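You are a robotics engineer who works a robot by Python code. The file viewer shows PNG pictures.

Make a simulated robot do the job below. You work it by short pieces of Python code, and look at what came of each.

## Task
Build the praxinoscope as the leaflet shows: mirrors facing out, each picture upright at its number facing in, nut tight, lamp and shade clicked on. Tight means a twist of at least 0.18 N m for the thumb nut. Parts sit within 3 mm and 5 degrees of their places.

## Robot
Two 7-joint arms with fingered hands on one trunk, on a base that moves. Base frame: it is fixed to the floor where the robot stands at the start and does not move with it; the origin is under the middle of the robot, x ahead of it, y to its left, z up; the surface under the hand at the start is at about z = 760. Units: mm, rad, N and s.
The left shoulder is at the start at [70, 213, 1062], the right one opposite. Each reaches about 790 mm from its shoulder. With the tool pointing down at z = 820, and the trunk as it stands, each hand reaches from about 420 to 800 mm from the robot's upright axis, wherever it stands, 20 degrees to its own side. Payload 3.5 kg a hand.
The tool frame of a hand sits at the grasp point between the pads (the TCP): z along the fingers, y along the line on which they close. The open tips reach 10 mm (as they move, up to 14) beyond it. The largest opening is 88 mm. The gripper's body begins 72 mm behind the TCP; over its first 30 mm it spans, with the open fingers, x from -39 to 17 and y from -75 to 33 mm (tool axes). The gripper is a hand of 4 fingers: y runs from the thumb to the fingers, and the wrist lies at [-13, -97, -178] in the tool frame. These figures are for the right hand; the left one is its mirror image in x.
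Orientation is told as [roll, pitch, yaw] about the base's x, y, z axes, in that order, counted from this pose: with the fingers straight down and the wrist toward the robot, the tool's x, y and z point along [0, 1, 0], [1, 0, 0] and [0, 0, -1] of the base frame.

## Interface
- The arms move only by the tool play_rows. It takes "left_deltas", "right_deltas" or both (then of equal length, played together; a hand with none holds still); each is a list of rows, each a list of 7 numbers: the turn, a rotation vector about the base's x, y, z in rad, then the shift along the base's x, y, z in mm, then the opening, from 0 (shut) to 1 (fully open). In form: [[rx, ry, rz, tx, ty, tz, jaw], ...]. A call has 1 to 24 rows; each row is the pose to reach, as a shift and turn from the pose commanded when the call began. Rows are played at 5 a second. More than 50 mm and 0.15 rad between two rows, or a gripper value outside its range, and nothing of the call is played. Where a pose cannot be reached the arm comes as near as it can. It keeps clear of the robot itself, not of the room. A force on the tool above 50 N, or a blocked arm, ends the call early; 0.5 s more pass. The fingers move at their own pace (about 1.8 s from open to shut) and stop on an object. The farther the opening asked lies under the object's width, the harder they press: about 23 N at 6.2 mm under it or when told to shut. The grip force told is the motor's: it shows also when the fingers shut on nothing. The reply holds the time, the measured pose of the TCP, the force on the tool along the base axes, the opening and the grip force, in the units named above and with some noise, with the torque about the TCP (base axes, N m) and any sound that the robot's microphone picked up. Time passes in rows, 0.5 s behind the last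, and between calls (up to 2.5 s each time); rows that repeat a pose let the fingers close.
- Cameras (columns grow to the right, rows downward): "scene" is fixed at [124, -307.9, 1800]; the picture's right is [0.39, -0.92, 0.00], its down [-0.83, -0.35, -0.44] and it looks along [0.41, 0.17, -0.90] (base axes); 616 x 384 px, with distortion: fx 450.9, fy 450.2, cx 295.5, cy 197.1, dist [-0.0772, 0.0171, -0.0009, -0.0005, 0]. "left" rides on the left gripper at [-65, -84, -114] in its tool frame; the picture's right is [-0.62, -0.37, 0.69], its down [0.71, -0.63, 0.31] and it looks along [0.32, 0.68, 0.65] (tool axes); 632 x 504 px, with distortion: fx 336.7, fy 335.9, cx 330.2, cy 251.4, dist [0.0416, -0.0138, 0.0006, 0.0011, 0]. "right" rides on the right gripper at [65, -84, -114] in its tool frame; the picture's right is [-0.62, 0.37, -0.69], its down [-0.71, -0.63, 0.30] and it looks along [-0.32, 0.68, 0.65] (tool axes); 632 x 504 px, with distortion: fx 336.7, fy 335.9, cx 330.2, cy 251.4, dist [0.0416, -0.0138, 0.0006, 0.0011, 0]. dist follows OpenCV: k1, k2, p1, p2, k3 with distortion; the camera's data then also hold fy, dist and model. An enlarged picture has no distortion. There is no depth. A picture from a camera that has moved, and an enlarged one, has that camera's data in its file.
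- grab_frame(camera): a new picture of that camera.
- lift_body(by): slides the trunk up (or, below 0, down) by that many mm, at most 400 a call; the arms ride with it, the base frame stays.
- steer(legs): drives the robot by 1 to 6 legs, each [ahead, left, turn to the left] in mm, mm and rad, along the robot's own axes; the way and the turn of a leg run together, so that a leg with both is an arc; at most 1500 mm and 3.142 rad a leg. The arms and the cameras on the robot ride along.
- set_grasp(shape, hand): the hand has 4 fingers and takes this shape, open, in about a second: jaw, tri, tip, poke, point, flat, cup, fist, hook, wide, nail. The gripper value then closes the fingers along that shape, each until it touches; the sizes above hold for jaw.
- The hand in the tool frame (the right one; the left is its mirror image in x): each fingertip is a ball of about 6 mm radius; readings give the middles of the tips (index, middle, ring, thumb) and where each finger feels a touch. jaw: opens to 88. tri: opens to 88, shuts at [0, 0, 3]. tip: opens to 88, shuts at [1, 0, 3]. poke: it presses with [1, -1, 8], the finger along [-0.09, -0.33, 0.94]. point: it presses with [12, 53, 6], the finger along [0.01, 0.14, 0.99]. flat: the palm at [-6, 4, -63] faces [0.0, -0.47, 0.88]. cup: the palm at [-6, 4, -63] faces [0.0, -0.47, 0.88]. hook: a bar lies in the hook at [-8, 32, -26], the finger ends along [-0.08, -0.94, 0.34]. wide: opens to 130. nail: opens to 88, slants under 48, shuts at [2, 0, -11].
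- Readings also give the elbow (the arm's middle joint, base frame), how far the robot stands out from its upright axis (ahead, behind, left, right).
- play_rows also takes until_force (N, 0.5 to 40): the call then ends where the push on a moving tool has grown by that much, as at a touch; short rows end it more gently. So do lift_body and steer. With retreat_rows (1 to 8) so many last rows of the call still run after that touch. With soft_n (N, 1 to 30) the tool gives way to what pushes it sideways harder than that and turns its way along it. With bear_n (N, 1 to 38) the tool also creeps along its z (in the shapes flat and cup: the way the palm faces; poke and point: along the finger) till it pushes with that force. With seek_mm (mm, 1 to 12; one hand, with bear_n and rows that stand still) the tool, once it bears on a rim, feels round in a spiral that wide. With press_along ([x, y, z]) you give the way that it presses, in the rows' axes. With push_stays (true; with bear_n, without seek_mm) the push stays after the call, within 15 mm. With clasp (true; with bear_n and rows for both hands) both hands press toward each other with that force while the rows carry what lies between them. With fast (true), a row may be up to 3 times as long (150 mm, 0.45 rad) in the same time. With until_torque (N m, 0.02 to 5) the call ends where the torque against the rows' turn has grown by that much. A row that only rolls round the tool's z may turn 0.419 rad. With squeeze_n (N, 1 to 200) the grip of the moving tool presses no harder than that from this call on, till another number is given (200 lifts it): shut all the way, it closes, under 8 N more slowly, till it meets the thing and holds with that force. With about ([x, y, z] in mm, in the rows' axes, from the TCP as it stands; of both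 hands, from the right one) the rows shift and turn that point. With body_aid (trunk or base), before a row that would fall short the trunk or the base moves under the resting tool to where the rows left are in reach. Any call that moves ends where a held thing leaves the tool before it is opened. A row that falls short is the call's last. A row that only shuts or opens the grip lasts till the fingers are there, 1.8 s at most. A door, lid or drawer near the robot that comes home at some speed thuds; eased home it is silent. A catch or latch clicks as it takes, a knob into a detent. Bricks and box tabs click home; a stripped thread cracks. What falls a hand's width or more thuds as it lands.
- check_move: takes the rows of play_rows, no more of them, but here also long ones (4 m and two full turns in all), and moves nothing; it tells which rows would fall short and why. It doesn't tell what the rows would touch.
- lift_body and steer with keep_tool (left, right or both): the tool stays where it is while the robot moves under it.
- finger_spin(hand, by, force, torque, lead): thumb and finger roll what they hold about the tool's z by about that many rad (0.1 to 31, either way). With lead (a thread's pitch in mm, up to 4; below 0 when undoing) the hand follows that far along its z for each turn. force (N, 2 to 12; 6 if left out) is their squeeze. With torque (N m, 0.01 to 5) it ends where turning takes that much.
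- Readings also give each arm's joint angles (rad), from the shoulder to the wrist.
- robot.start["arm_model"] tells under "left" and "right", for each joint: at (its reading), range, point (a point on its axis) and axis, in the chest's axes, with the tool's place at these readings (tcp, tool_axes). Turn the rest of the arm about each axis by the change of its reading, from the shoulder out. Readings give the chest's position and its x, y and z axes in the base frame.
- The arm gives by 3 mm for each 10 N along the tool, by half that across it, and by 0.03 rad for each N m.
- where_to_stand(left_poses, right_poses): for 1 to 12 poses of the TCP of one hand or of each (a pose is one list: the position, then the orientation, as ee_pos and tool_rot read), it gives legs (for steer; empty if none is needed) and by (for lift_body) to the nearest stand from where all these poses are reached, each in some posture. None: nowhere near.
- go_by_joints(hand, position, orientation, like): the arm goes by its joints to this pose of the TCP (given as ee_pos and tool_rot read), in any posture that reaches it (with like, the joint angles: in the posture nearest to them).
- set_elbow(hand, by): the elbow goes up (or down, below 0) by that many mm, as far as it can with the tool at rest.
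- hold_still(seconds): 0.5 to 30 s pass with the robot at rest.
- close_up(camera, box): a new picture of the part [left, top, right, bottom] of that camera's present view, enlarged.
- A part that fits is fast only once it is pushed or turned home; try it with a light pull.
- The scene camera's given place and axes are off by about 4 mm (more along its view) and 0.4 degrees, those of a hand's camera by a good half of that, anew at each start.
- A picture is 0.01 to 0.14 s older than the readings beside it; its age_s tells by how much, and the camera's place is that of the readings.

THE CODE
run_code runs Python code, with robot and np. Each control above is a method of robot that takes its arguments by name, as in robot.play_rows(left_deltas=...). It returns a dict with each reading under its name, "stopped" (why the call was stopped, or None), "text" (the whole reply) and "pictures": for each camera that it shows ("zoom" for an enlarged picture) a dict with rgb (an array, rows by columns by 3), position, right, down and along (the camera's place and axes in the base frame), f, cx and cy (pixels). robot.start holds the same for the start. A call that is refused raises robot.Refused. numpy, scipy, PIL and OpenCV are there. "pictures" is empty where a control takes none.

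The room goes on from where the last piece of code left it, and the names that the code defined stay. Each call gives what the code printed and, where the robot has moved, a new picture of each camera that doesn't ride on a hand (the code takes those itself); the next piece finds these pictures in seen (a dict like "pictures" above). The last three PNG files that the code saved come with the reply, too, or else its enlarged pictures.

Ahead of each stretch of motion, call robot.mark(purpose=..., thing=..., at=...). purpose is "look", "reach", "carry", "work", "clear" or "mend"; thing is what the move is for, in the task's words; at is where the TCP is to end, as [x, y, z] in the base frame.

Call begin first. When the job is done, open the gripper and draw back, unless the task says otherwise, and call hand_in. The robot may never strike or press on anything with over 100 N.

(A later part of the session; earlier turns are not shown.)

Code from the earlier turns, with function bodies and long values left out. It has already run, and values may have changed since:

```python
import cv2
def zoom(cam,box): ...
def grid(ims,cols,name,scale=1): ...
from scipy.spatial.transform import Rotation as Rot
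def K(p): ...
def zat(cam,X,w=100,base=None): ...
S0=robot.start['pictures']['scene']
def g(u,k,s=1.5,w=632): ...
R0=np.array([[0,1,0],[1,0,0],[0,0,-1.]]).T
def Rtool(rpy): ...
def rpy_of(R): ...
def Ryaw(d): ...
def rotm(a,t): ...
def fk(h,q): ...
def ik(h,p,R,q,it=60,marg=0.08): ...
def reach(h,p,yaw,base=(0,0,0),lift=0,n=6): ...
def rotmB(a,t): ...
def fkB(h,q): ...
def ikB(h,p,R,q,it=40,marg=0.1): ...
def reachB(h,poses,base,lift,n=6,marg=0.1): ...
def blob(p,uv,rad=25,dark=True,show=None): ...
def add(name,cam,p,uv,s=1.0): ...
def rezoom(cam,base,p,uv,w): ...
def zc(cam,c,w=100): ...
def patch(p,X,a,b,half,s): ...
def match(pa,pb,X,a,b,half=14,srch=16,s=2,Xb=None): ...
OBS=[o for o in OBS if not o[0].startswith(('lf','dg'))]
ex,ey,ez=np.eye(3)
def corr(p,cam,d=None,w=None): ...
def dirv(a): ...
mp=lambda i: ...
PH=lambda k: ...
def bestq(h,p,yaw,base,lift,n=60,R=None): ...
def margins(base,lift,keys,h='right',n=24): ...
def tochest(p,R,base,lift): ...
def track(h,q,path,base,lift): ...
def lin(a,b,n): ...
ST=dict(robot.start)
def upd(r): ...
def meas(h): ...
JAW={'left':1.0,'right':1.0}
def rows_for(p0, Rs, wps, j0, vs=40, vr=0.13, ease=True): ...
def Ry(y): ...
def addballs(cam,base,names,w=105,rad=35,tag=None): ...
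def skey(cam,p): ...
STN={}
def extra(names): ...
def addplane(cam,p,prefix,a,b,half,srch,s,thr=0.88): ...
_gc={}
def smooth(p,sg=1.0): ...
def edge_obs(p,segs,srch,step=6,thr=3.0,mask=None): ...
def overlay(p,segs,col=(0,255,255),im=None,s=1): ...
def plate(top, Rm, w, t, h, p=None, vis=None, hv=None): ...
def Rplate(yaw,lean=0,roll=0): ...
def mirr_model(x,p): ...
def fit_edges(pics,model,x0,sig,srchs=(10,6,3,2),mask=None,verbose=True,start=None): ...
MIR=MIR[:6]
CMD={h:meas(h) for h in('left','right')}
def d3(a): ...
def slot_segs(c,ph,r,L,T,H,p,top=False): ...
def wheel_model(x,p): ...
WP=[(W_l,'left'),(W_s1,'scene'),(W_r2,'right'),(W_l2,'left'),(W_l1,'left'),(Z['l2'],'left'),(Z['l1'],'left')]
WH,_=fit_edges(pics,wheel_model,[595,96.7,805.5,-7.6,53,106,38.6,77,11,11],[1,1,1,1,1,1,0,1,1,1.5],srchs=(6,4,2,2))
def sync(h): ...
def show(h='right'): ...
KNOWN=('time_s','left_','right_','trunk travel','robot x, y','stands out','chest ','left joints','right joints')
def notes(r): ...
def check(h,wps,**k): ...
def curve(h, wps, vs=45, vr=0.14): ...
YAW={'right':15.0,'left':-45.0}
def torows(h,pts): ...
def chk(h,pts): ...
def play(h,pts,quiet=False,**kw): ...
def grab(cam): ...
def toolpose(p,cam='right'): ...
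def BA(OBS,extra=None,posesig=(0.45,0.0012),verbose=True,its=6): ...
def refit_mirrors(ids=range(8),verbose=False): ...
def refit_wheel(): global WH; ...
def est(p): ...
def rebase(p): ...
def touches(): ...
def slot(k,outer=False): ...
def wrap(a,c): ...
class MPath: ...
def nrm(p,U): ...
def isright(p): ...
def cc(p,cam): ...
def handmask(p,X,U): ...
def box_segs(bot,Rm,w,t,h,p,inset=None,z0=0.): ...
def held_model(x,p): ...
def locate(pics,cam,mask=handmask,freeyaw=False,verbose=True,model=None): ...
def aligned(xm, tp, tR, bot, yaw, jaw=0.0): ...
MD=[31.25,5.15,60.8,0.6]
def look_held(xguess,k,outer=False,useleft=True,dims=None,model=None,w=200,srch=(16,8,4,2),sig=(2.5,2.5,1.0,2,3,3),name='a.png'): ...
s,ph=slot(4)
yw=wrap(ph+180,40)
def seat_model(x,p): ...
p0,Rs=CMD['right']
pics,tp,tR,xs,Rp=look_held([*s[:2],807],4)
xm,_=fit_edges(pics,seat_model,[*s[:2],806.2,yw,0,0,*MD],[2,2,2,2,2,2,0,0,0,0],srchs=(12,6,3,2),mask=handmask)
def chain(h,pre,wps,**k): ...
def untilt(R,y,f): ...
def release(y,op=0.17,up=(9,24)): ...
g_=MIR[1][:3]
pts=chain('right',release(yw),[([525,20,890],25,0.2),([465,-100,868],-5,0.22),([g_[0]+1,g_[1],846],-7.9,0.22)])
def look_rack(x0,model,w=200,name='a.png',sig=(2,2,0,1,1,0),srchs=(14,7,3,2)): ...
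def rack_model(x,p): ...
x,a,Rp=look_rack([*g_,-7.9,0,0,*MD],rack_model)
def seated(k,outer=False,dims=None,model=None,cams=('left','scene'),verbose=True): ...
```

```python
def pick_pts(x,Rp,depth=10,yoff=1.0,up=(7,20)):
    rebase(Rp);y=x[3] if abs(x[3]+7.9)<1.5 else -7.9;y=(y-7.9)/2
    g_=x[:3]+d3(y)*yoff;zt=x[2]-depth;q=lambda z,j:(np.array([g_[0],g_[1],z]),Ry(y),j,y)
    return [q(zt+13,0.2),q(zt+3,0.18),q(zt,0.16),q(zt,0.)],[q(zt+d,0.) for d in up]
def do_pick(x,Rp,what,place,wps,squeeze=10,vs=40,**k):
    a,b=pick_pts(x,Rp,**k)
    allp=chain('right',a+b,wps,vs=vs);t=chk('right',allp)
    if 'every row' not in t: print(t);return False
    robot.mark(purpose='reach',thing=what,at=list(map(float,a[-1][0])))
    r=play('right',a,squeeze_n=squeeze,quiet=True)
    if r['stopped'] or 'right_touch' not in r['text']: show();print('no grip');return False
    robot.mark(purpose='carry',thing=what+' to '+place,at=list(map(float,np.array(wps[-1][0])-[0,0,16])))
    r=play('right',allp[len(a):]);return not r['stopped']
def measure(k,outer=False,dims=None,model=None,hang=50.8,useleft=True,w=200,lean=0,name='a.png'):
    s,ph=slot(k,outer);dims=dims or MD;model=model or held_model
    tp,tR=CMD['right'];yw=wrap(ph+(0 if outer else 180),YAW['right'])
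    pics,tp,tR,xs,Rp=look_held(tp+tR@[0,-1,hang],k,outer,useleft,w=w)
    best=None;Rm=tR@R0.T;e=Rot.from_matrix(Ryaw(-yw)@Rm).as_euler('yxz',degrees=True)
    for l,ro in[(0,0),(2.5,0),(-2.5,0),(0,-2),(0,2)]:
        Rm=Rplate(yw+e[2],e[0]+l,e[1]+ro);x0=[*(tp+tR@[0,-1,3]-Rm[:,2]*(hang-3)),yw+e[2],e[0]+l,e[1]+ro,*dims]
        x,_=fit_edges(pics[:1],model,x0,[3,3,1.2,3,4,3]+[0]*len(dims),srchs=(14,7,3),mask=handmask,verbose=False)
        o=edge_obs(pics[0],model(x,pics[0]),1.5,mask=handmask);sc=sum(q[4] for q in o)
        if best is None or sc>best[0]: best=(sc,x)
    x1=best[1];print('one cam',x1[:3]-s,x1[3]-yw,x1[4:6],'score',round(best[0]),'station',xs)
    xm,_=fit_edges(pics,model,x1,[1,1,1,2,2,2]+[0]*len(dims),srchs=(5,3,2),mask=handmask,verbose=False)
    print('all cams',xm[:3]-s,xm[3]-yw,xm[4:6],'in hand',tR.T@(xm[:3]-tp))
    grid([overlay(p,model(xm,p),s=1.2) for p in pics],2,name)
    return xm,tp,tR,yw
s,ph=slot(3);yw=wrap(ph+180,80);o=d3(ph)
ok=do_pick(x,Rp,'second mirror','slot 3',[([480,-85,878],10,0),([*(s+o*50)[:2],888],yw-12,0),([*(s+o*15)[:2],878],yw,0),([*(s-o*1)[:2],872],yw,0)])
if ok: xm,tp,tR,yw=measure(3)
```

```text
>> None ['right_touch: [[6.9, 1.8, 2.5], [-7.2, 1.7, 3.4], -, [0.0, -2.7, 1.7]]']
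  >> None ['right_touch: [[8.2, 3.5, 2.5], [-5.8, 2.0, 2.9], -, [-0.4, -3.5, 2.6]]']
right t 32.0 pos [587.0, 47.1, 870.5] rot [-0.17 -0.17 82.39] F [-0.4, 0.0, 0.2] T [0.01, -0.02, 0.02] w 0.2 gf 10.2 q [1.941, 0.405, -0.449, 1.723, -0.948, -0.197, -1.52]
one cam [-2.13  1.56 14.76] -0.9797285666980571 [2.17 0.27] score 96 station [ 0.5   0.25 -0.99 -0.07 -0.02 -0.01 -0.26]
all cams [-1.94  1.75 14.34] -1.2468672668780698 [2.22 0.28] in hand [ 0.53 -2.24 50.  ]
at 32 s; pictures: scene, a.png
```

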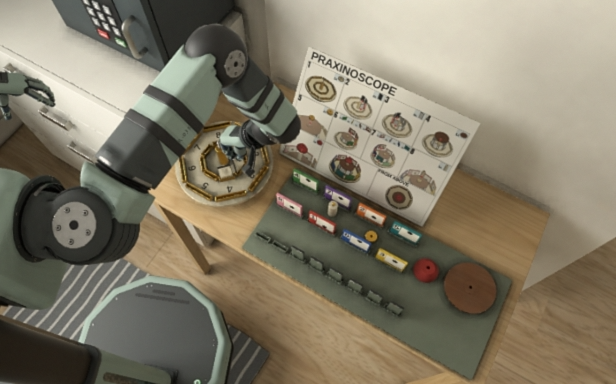

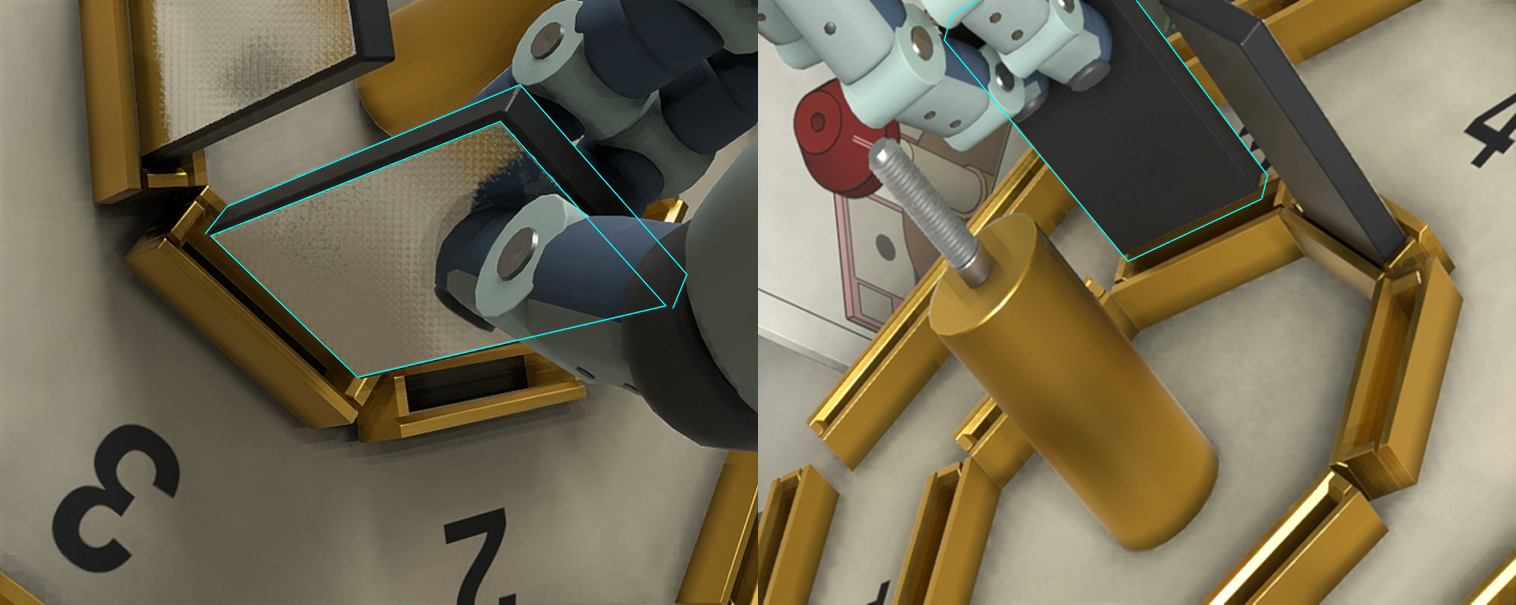

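```python
def adddigits():
    wr=zoom('right',[20,90,400,504]);n=addplane('right',wr,'dg',ex,ey,10,4,3,0.9);return n,wr
n,wr=adddigits();print(n);WP.append((wr,'right'))
def insert(xm,tp,tR,k,yw,what,outer=False,dims=None,model=None,useleft=True,w=200,F=3.5,name='a.png'):
    s,ph=slot(k,outer);CMD['right']=(tp,tR);z=s[2]
    pts=[aligned(xm,tp,tR,[*s[:2],z+d],yw) for d in(12.3,11,9,6.5,3.8,1.6,0.3,-.7,-1.7,-2.7,-3.7,-4.7)]
    robot.mark(purpose='carry',thing=what+f' into slot {k}',at=list(map(float,pts[6][0])))
    r=play('right',pts,until_force=F)
    return verify(k,yw,outer,dims,model,useleft,w,name)
def verify(k,yw,outer=False,dims=None,model=None,useleft=True,w=200,name='a.png'):
    s,ph=slot(k,outer);model=model or seat_model;dims=dims or MD
    pics,tp,tR,xs,Rp=look_held([*s[:2],s[2]],k,outer,useleft,w=w)
    zb=tp[2]-verify.hang
    x,_=fit_edges(pics,model,[*s[:2],zb,yw,0,0,*dims],[1.5,1.5,1,2,2,2]+[0]*len(dims),srchs=(12,6,3,2),mask=handmask,verbose=False)
    print('foot by hand height',round(zb-s[2],2),'fit',x[:3]-s,x[3]-yw,x[4:6],'wheel yaw',xs[6].round(2))
    grid([overlay(p,model(x,p),s=1.2) for p in pics],2,name)
    CMD['right']=(tp,tR);YAW['right']=yw
    return x,tp,tR
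verify.hang=tp[2]-xm[2]
x,tp,tR=insert(xm,tp,tR,3,yw,'second mirror')
```

```text
5
  >> stopped in row 5 (right hand): the force on the tool changed by as much as was asked; the commanded pose now lies on the row's line, as far along as the tool got ['right_touch: [[7.9, 3.3, 3.9], [-6.4, 2.7, 3.5], -, [-0.3, -1.9, 2.4]]', "stopped in row 5 (right hand): the force on the tool changed by as much as was asked; the commanded pose now lies on the row's line, as far along as the tool got"]
right t 33.6 pos [589.8, 42.7, 866.0] rot [-0.4  -2.35 83.37] F [-0.4, 0.7, 0.4] T [0.03, -0.04, -0.01] w 0.4 gf 9.9 q [1.906, 0.449, -0.436, 1.67, -0.983, -0.229, -1.539]
foot by hand height 9.45 fit [1.37 1.01 9.03] -1.3044722900340275 [-1.48 -0.25] wheel yaw -0.28
at 34 s; pictures: scene, a.png
```

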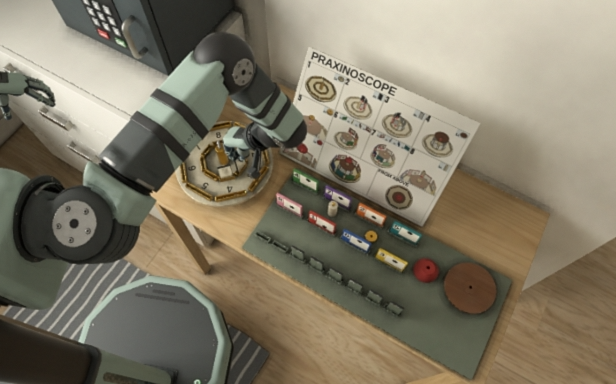

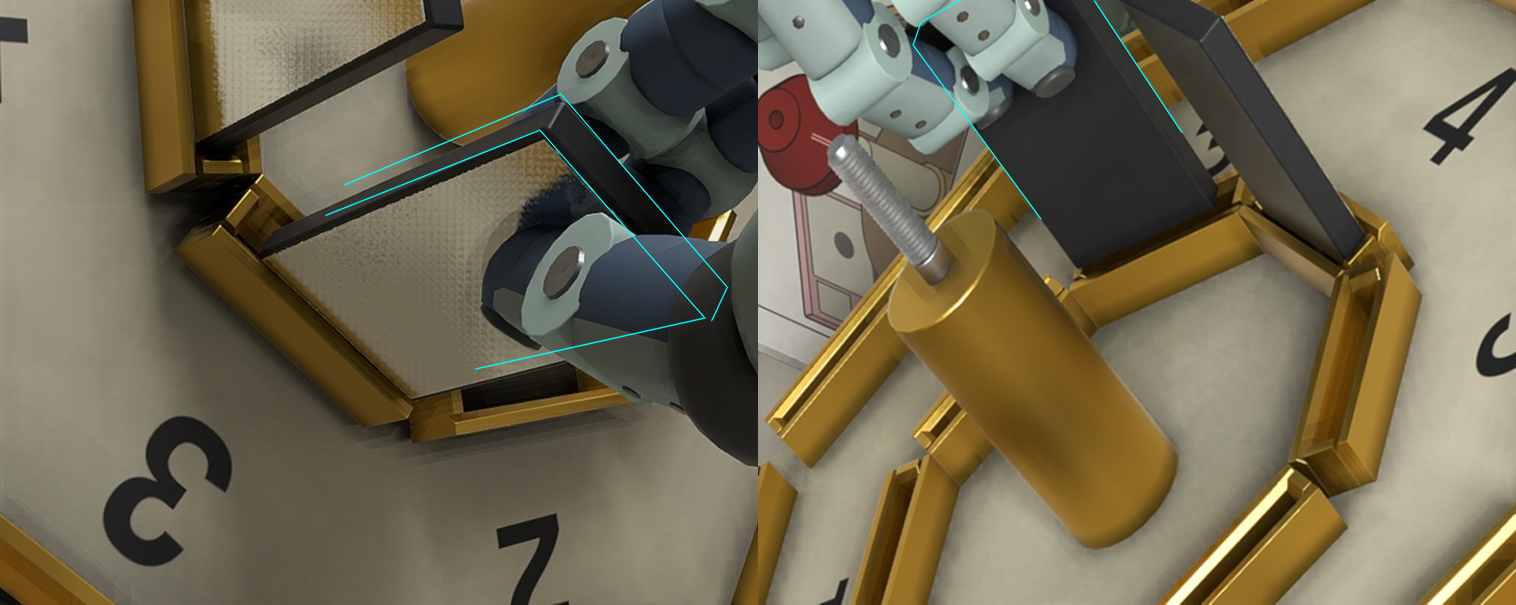

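```python
print('target was',aligned(xm,*est_prev,[*s[:2],815.6],yw)[0] if 'est_prev' in globals() else '', tp)
xm_old=xm.copy()
xm,tp,tR,yw=measure(3,hang=50)
```

```text
target was  [589.72  43.31 865.63]
one cam [ 2.4  -1.71 10.48] 0.1778297969262752 [-0.24 -0.99] score 92 station [ 0.29 -0.34  0.16  0.04  0.03 -0.02 -0.04]
all cams [ 2.48 -1.68 10.41] 0.175342156529382 [-0.19 -1.04] in hand [-0.2  -2.19 49.16]
at 34 s; pictures: a.png
```

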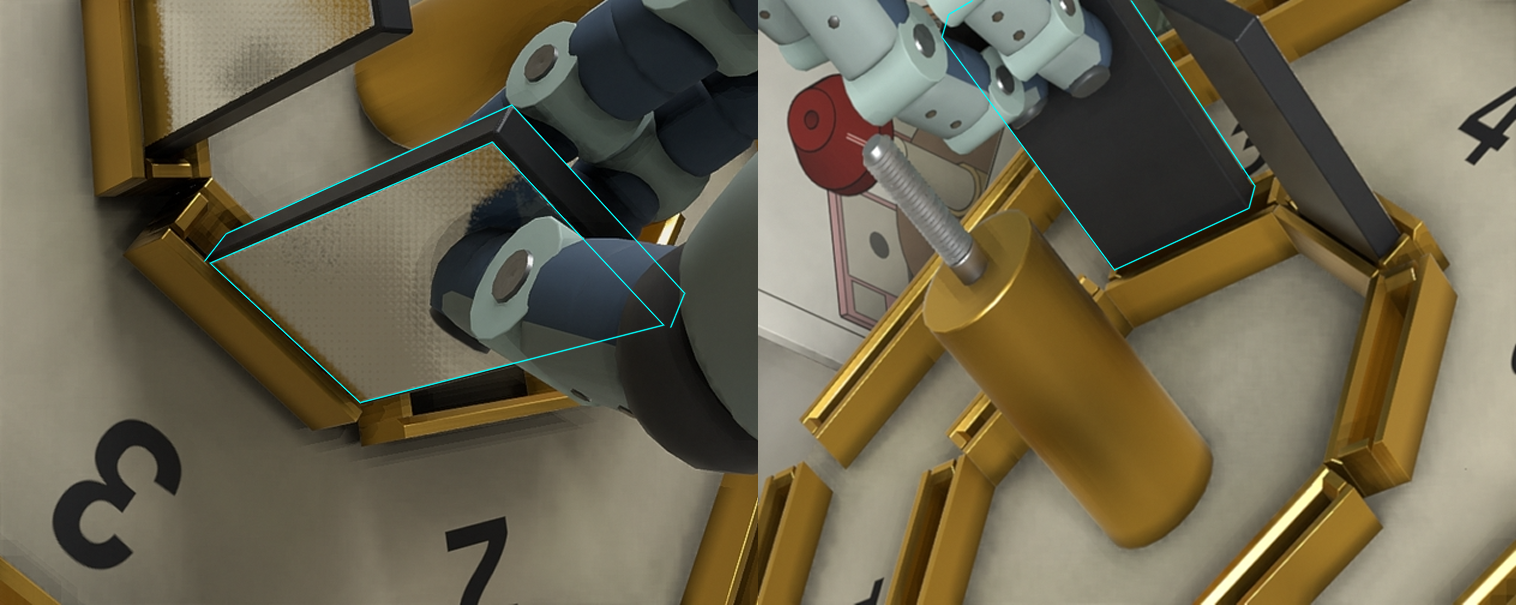

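```python
CMD['right']=(tp,tR)
robot.mark(purpose='mend',thing='second mirror over slot 3',at=list(map(float,aligned(xm,tp,tR,[*s[:2],s[2]+12],yw)[0])))
w1=aligned(xm,tp,tR,[xm[0]*.7+s[0]*.3,xm[1]*.7+s[1]*.3,s[2]+12],yw);w2=aligned(xm,tp,tR,[*s[:2],s[2]+12],yw)
r=play('right',[w1,w2]);q1=np.array(ST['right_joint angles']);print(ST['chest position'],ST['chest axes'])
xm,tp,tR,yw=measure(3,hang=49.2);print(w2[0],tp)
r=upd(robot.hold_still(seconds=0.5));show();print(ST['chest position'],ST['chest axes'])
xm,tp,tR,yw=measure(3,hang=49.2);print(w2[0],tp)
```

```text
>> None ['right_touch: [[7.7, 2.5, 2.1], [-5.5, 1.8, 4.0], -, [0.3, -1.8, 2.1]]']
right t 34.2 pos [589.4, 43.6, 866.3] rot [ 0.4  -2.52 83.19] F [0.0, -0.8, -0.3] T [-0.02, -0.02, -0.04] w 0.3 gf 9.9 q [1.906, 0.45, -0.435, 1.667, -0.984, -0.239, -1.527]
[107.2, 227.2, 1237.6] [[0.9659, 0.2588, -0.0031], [-0.2588, 0.9659, 0.0004], [0.003, 0.0005, 1.0]]
one cam [-0.76 -0.08 10.88] 0.6740159127785716 [0.62 0.78] score 87 station [-0.5   0.3  -0.88 -0.07  0.03  0.03 -0.24]
all cams [-0.8  -0.14 10.99] 0.6817116711755489 [0.76 0.86] in hand [ 0.97 -3.2  49.45]
[588.44  44.68 867.38] [588.59  45.16 866.71]
right t 34.7 pos [589.2, 43.7, 866.3] rot [ 0.4  -2.52 83.31] F [0.2, -0.2, -1.4] T [-0.01, -0.02, 0.04] w 0.0 gf 10.3 q [1.906, 0.45, -0.433, 1.667, -0.984, -0.241, -1.527]
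[107.2, 227.2, 1237.6] [[0.9659, 0.2588, -0.003], [-0.2588, 0.9659, 0.0003], [0.003, 0.0005, 1.0]]
one cam [-1.47 -0.02 11.01] 0.411975712030781 [0.54 0.87] score 91 station [-0.62  0.3  -0.8  -0.07  0.03  0.03 -0.24]
all cams [-1.46 -0.01 10.98] 0.409034452791758 [0.54 0.86] in hand [ 1.31 -3.24 49.53]
[588.44  44.68 867.38] [588.29  45.28 866.77]
at 35 s; pictures: scene, a.png
```

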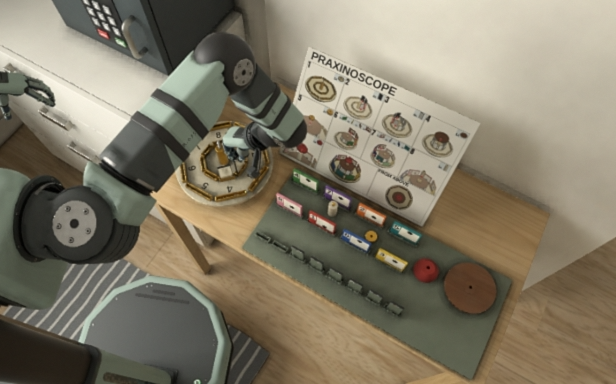

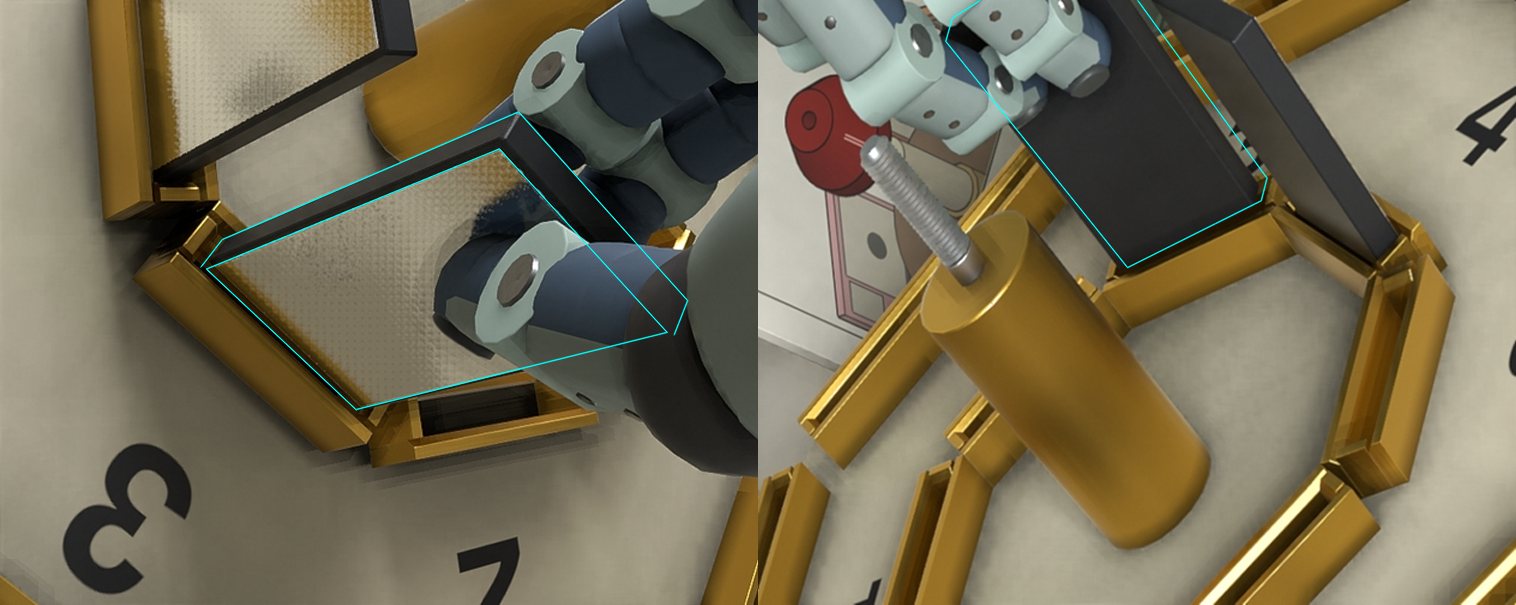

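```python
pics,tp,tR,xs,Rp=look_held(xm[:3],3)
print(xs,STN[skey('left',zat('left',xm[:3],105))]*[1,1,1,57,57,57])
grid([overlay(p,wheel_model(WH,p),(255,0,255),overlay(p,held_model(xm,p),s=1.5),s=1.5) for p in pics],2,'a.png')
print([p['age_s'] for p in pics])
xl,_=fit_edges(pics[1:],held_model,xm,[2,2,1,1,1,1,0,0,0,0],srchs=(10,5,3,2));print(xl[:3]-s)
```

```text
[-0.01  0.29 -0.24 -0.05 -0.02  0.01 -0.27] [-1.09  0.16  0.36 -0.07  0.03 -0.07]
[0.023, 0.032]
fit [588.06  44.22 817.22  81.37   0.12   0.16  31.25   5.15  60.8    0.6 ] sd [0.63 1.08 0.75 0.45 0.72 0.47] n 52 med 0.09
[ 0.23 -0.13 11.04]
at 35 s; pictures: a.png
```

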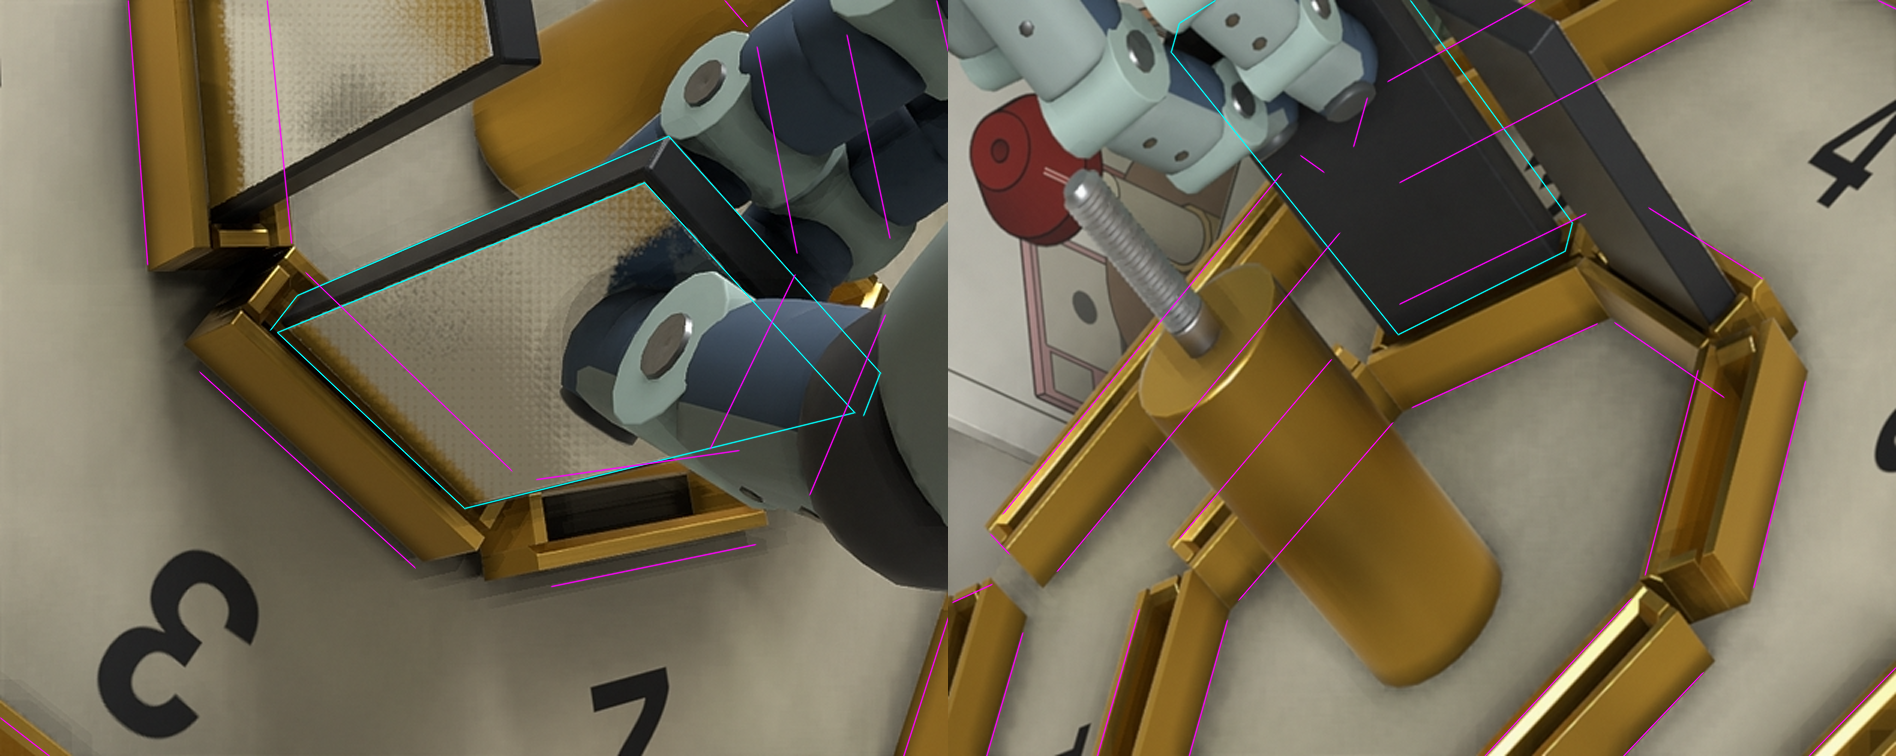

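```python
def smooth(p,sg=1.0):
    ft=p.get('feat');k=(id(p['rgb']),sg,ft)
    if k not in _gc:
        if len(_gc)>60: _gc.clear()
        f=p['rgb'].astype(np.float32)
        if ft=='gold':
            f=cv2.GaussianBlur(f,(0,0),0.7);c=(f[...,0]-f[...,2])/(f[...,0]+f[...,2]+12);c=-np.clip(c,0.15,0.5)*250
            im=cv2.GaussianBlur(np.repeat(c[...,None],3,2),(0,0),0.7)
        else: im=cv2.GaussianBlur(np.sqrt(f+4)*16,(0,0),sg)
        _gc[k]=(im,p['rgb'])
    return _gc[k][0]
def gold(p): return dict(p,feat='gold')
def locate(pics,cam,mask=handmask,freeyaw=False,verbose=True,model=None,reset=True):
    key=skey(cam,pics[0])
    if reset: STN[key]=np.zeros(6)
    base=[gold(cc(p,cam)) for p in pics];c0=base[0]['position'];model=model or wheel_model
    def mod(x,p):
        w=WH.copy();w[3]+=x[6];Rr=Rot.from_rotvec(np.radians(x[3:6])).as_matrix()
        return [None if s is None else ((s[0]-c0-x[:3])@Rr+c0,(s[1]-c0-x[:3])@Rr+c0,*s[2:]) for s in model(w,p)]
    x,sd=fit_edges(base,mod,np.zeros(7),[.8,.8,.8,.1,.1,.1,3 if freeyaw else 0],srchs=(14,7,3),mask=mask,verbose=verbose)
    STN[key]=STN[key]+np.r_[x[:3],np.radians(x[3:6])]
    return x
P,SD=BA(OBS,extra)
x0=WH.copy();x0[:3]=np.mean([(P['dg1']+P['dg5'])/2,(P['dg2']+P['dg6'])/2,(P['dg4']+P['dg8'])/2],0);print(x0)
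WH,_=fit_edges([gold(cc(*w)) for w in WP],wheel_model,x0,[1,1,1,1,1,1,0,1,1,1.5],srchs=(5,3,2),mask=handmask)
s,ph=slot(3)
xm,tp,tR,yw=measure(3,hang=49.4)
pics,tp,tR,xs,Rp=look_held(xm[:3],3)
grid([overlay(p,wheel_model(WH,p),(255,0,255),overlay(p,held_model(xm,p),s=1.5),s=1.5) for p in pics],2,'a.png')
```

```text
scene [ 4.65 -4.04 -2.14] [-0.46 -0.62 -0.17] +- [1.29 1.54 0.87] [0.08 0.07 0.06]
left [-1.39 -2.49 -3.43] [-0.09 -0.07  0.05] +- [0.65 0.61 0.67] [0.07 0.07 0.06]
right [0.14 1.75 1.75] [-0.09  0.   -0.07] +- [0.44 0.38 0.67] [0.06 0.06 0.05]
median r 0.18 bad [] fix [ 0.09 -0.09  0.03 -1.42]
station rms 0.31 0.00089
[593.7   96.93 807.02  -7.88  53.   105.96  38.6   77.16  12.42   9.12]
fit [594.05  96.81 806.9   -7.9   52.9  105.83  38.6   76.54  11.79  10.35] sd [0.03 0.02 0.06 0.03 0.02 0.03 0.13 0.05 0.09] n 2042 med 0.12
one cam [-0.52 -1.22 11.55] 0.3857781366796189 [0.61 0.87] score 92 station [-0.62 -0.1   0.01 -0.05  0.02  0.02  0.04]
all cams [-0.2  -0.85 10.81] 0.16274286854400088 [0.79 0.91] in hand [ 1.08 -3.63 49.76]
at 35 s; pictures: a.png
```

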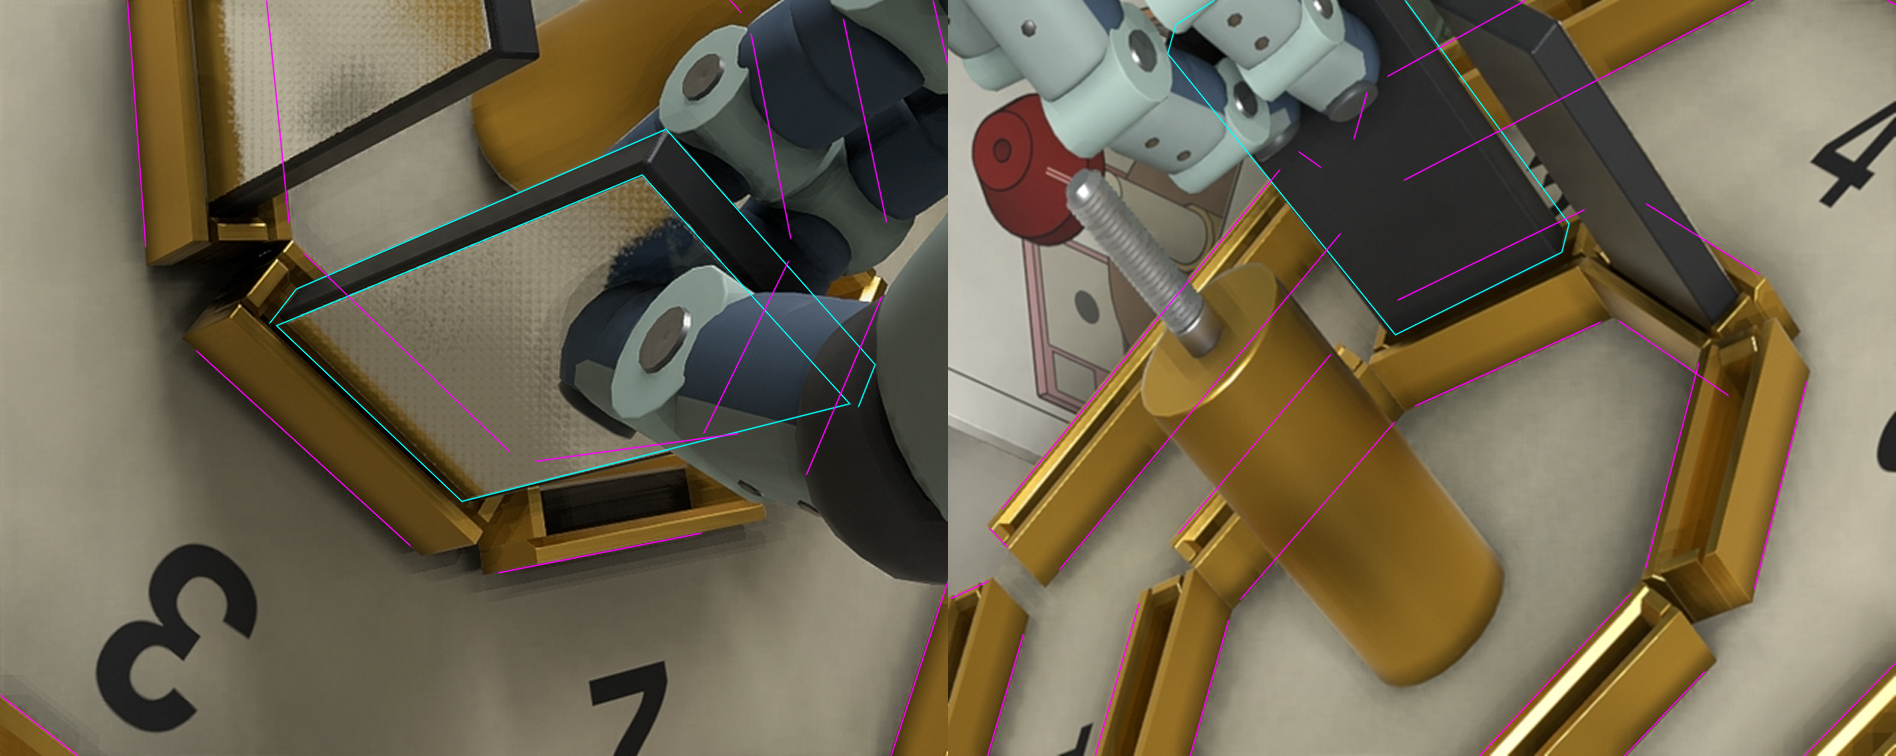

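```python
xm,_=fit_edges(pics,held_model,xm,[1,1,1,1,1,1,.4,.15,.6,.2],srchs=(6,4,2),mask=handmask);print(xm[:3]-s)
MD=list(xm[6:]);verify.hang=tp[2]-xm[2]
def insert(xm,tp,tR,k,yw,what,outer=False,dims=None,model=None,useleft=True,w=200,F=3.5,name='a.png'):
    s,ph=slot(k,outer);CMD['right']=(tp,tR);z=s[2];verify.hang=tp[2]-xm[2];h0=xm[2]-z
    ds=[d for d in(12.6,11.3,9.5,7,4.2,1.8,0.3,-.7,-1.7,-2.7,-3.7,-4.7) if d<h0+0.6]
    pts=[aligned(xm,tp,tR,[*s[:2],z+d],yw) for d in ds]
    robot.mark(purpose='carry',thing=what+f' into slot {k}',at=list(map(float,pts[-6][0])))
    r=play('right',pts,until_force=F)
    return verify(k,yw,outer,dims,model,useleft,w,name)
def notes(r):
    o=[l[:110] for l in r['text'].split('\n') if (not l.startswith(KNOWN) or 'touch' in l) and not l.startswith('stopped')]
    if o or r['stopped']: print('  >>',(r['stopped'] or '')[:85],o)
x,tp,tR=insert(xm,tp,tR,3,yw,'second mirror')
```

```text
fit [586.69  43.68 817.5   82.12   0.77   0.89  31.25   5.18  60.83   0.57] sd [0.1  0.09 0.15 0.37 0.18 0.16 0.17 0.13 0.24 0.1 ] n 109 med 0.14
[-0.08 -0.73 10.6 ]
  >> stopped in row 9 (right hand): the force on the tool changed by as much as was asked; ['right_touch: [[8.2, 3.0, 3.1], [-6.4, 1.6, 2.8], -, [0.4, -1.8, 3.1]]']
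right t 37.1 pos [587.4, 43.3, 855.5] rot [-0.34 -2.98 83.31] F [0.6, 0.0, 1.1] T [-0.01, -0.01, -0.01] w 0.0 gf 10.1 q [1.868, 0.463, -0.415, 1.649, -0.988, -0.216, -1.548]
foot by hand height -0.68 fit [-0.72 -0.08 -0.33] -0.45748319303108076 [0.33 0.5 ] wheel yaw 0.01
at 37 s; pictures: scene, a.png
```

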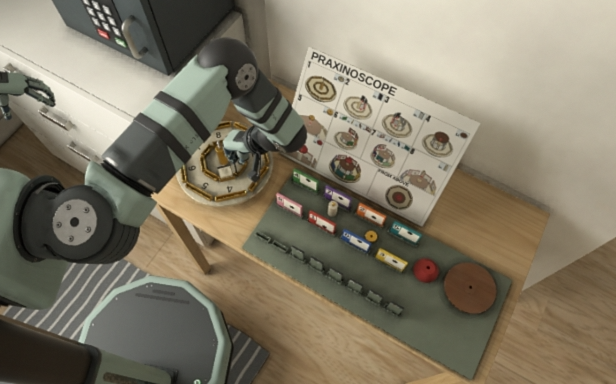

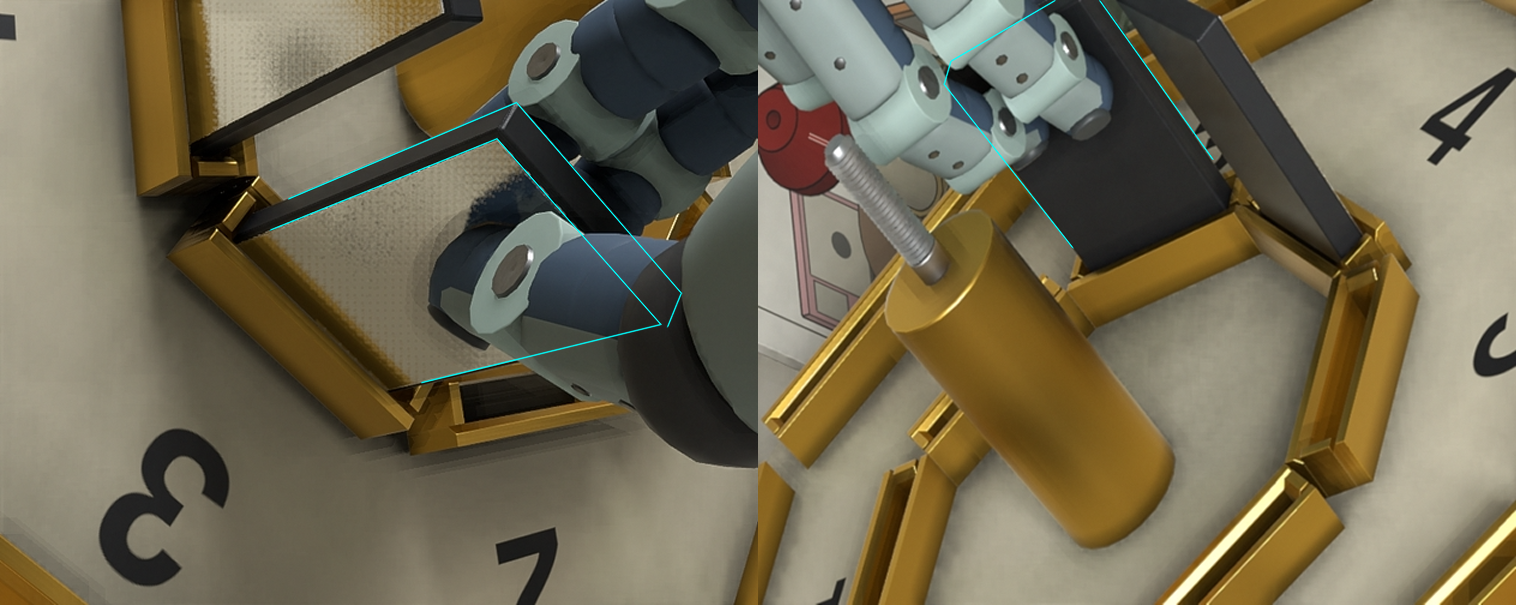

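```python
refit_mirrors(range(2,8));print(np.array(MIR)[2:,:4])
def leave_to(k,what,nxt,g_,vias,hz=846,op=0.22,up=(9,24),yaw=-7.9):
    y=YAW['right']
    pts=chain('right',release(y,up=up),[(v,a,op) for v,a in vias]+[([g_[0]+1,g_[1],hz],yaw,op)])
    t=chk('right',pts)
    if 'every row' not in t: print(t);return False
    robot.mark(purpose='clear',thing=what+f' in slot {k}',at=list(map(float,pts[2][0])))
    r=play('right',pts[:1],quiet=True)
    robot.mark(purpose='reach',thing=nxt,at=[float(g_[0]),float(g_[1]),float(hz-25)])
    r=play('right',pts[1:]);return not r['stopped']
g_=MIR[2][:3]
ok=leave_to(3,'mirror','third mirror',g_,[([560,-5,893],68),([470,-135,872],5)])
if ok:
    x,a,Rp=look_rack([*g_,-7.9,0,0,*MD],rack_model);print(g_,est(Rp)[0])
    grid([overlay(a,rack_model(x,a))]+seated(3,cams=('left',)),2,'a.png')
```

```text
[[ 440.35 -175.25  831.4    -7.44]
 [ 433.36 -224.38  831.83   -7.51]
 [ 426.54 -273.96  831.81   -7.59]
 [ 419.82 -323.85  831.42   -7.72]
 [ 413.48 -372.47  830.57   -7.98]
 [ 406.38 -421.99  831.13   -7.65]]
right t 42.3 pos [440.7, -177.5, 844.2] rot [-0.17 -0.11 -8.14] F [0.8, -0.5, -0.5] T [-0.06, 0.0, 0.0] w 17.7 gf 0.1 q [2.131, 1.1, -0.908, 2.142, -1.044, 0.581, -1.262]
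fit [ 439.77 -175.28  831.4    -7.73   -0.07    0.     31.25    5.18   60.83    0.57] sd [0.08 0.09 0.31 0.28] n 88 med 0.06
[ 440.35 -175.25  831.4 ] [ 440.94 -177.63  844.08]
slot 3 off [-0.25 -0.21 -0.  ] yaw,lean,roll -1.23021471366053 [-0.06  0.22] sd [0.33 0.58 0.46 0.35 0.79 0.6 ]
at 42 s; pictures: scene, a.png
```

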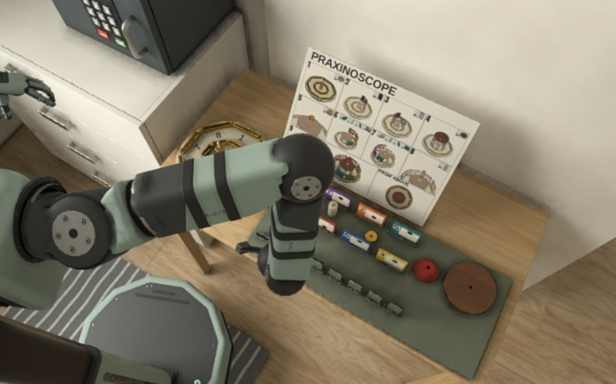

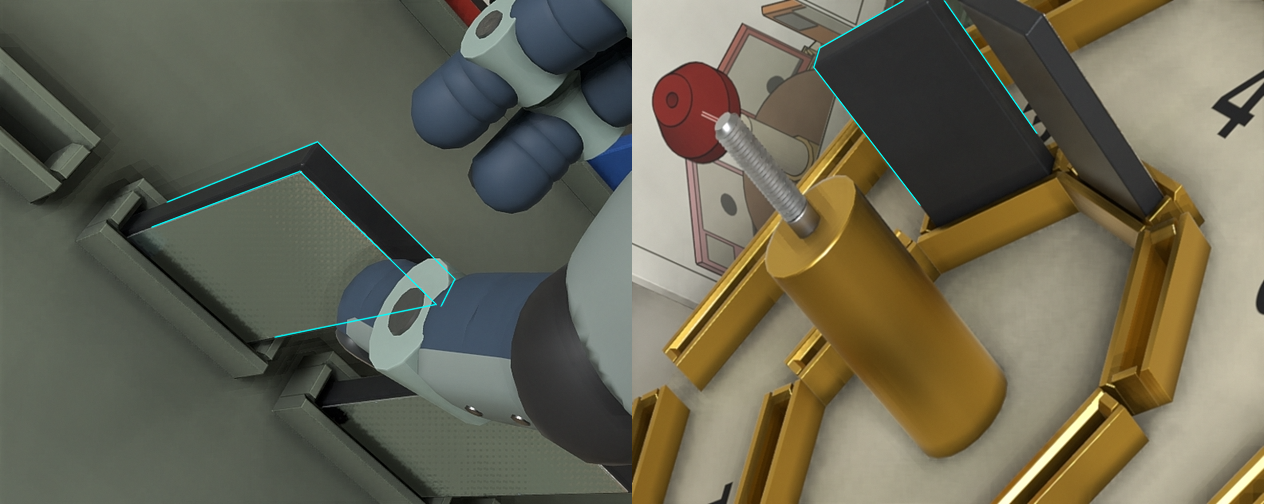

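```python
def approach(k,yw,hz=873,out=45,lead=10):
    s,ph=slot(k);o=d3(ph)
    return [([*(s+o*out)[:2],hz+15],yw-lead,0),([*(s+o*14)[:2],hz+5],yw,0),([*(s-o*2)[:2],hz],yw,0)]
s,ph=slot(2);yw=wrap(ph+180,120)
ok=do_pick(x,Rp,'third mirror','slot 2',[([470,-125,882],12,0),([570,-30,897],75,0)]+approach(2,yw))
if ok: xm,tp,tR,yw=measure(2,hang=50.2)
```

```text
>>  ['right_touch: [[7.6, 1.2, 4.1], [-8.9, 0.8, 3.8], -, [-0.2, -3.2, 3.1]]']
  >>  ['right_touch: [[7.2, 2.4, 4.1], [-8.1, 2.0, 3.3], -, [0.3, -2.9, 3.1]]']
right t 49.4 pos [625.8, 58.3, 873.4] rot [ -0.11   0.   127.2 ] F [0.3, 0.5, -1.2] T [-0.07, 0.0, 0.0] w 0.0 gf 9.8 q [1.709, 0.353, -0.365, 1.07, -1.201, -0.794, -1.59]
one cam [-1.74  1.3  16.37] 1.9928837967813138 [1.2  2.73] score 93 station [ 0.71  0.68  0.61  0.15 -0.03 -0.03  0.04]
all cams [-1.69  1.42 16.24] 1.9776397036156084 [1.23 2.65] in hand [ 1.63 -2.25 51.13]
at 49 s; pictures: scene, a.png
```

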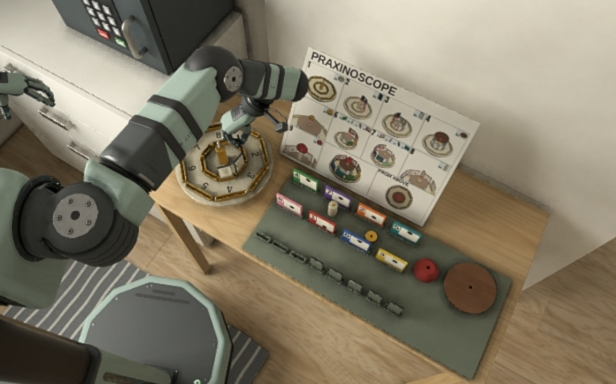

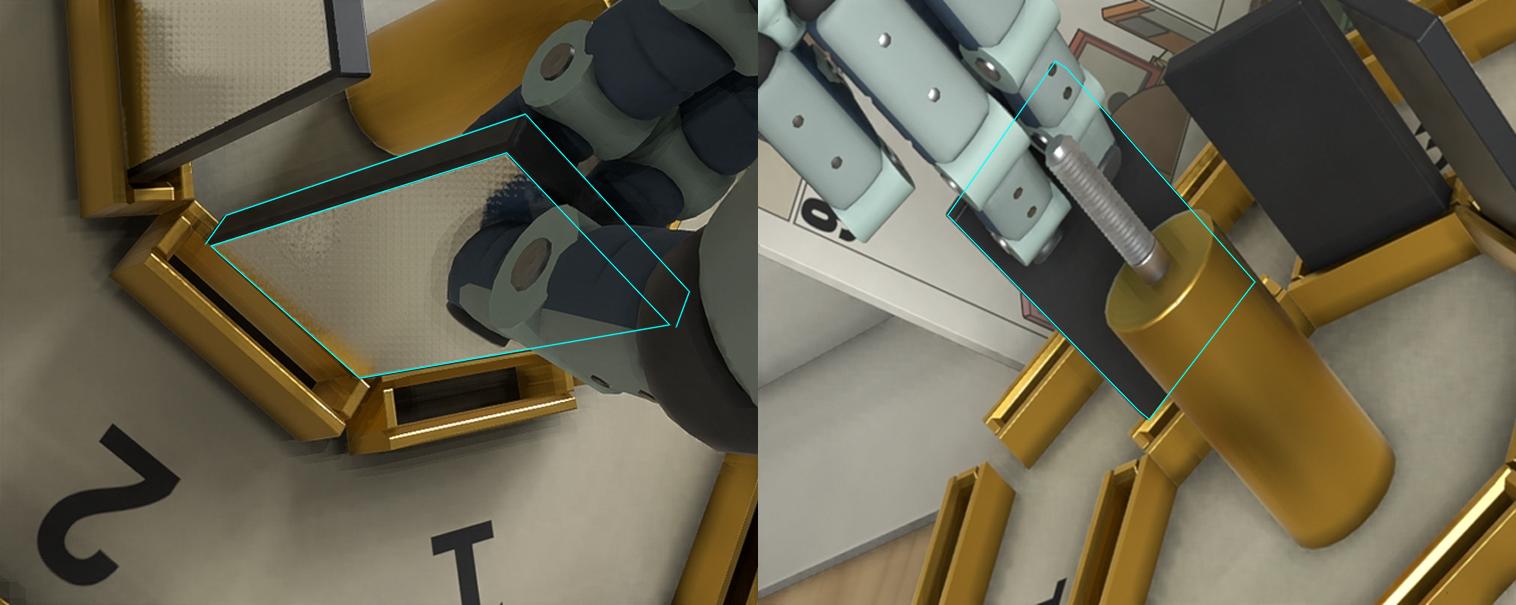

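```python
def seat(xm,tp,tR,k,yw,what,outer=False,dims=None,model=None,smodel=None,useleft=True,w=200):
    s,ph=slot(k,outer);CMD['right']=(tp,tR);h0=xm[2]-s[2];hang=(tR.T@(xm[:3]-tp))[2]
    robot.mark(purpose='carry',thing=what+f' into slot {k}',at=list(map(float,aligned(xm,tp,tR,s,yw)[0])))
    r=play('right',[aligned(xm,tp,tR,[*s[:2],s[2]+d],yw) for d in((h0+12.8)/2,12.8)],quiet=True)
    if r['stopped']: return None
    xm,tp,tR,yw=measure(k,outer,dims,model,hang=hang,useleft=useleft,w=w,name='b.png')
    if np.linalg.norm(xm[:2]-s[:2])>1.6 or abs(xm[3]-yw)>1.8: print('residual too large');return xm,tp,tR
    return insert(xm,tp,tR,k,yw,what,outer,dims,smodel,useleft,w)
print(adddigits()[0])
x,tp,tR=seat(xm,tp,tR,2,yw,'third mirror')
```

```text
5
  >>  ['right_touch: [[7.0, 0.6, 3.6], [-7.7, 1.7, 3.0], -, [-0.2, -2.6, 3.7]]']
one cam [-0.79  0.89 12.56] 1.0859586965799224 [-2.07 -0.23] score 78 station [-0.35  0.72  0.63  0.14  0.02  0.01 -0.09]
all cams [-0.79  0.39 12.96] 1.3561458260286088 [-1.98 -0.23] in hand [ 1.94 -1.37 50.27]
  >> stopped in row 10 (right hand): the force on the tool changed by as much as was asked ['right_touch: [[5.6, 1.8, 3.6], [-7.1, 2.2, 3.1], -, [-0.1, -3.0, 3.0]]']
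right t 52.6 pos [625.7, 56.9, 858.1] rot [ -2.35   0.52 123.87] F [0.0, -0.7, 0.0] T [-0.01, 0.02, -0.03] w 0.0 gf 10.1 q [1.688, 0.354, -0.387, 1.107, -1.175, -0.688, -1.634]
foot by hand height 0.62 fit [0.5  1.49 2.04] -1.7021956941293865 [-2.03 -1.47] wheel yaw 0.11
at 53 s; pictures: scene, b.png, a.png
```

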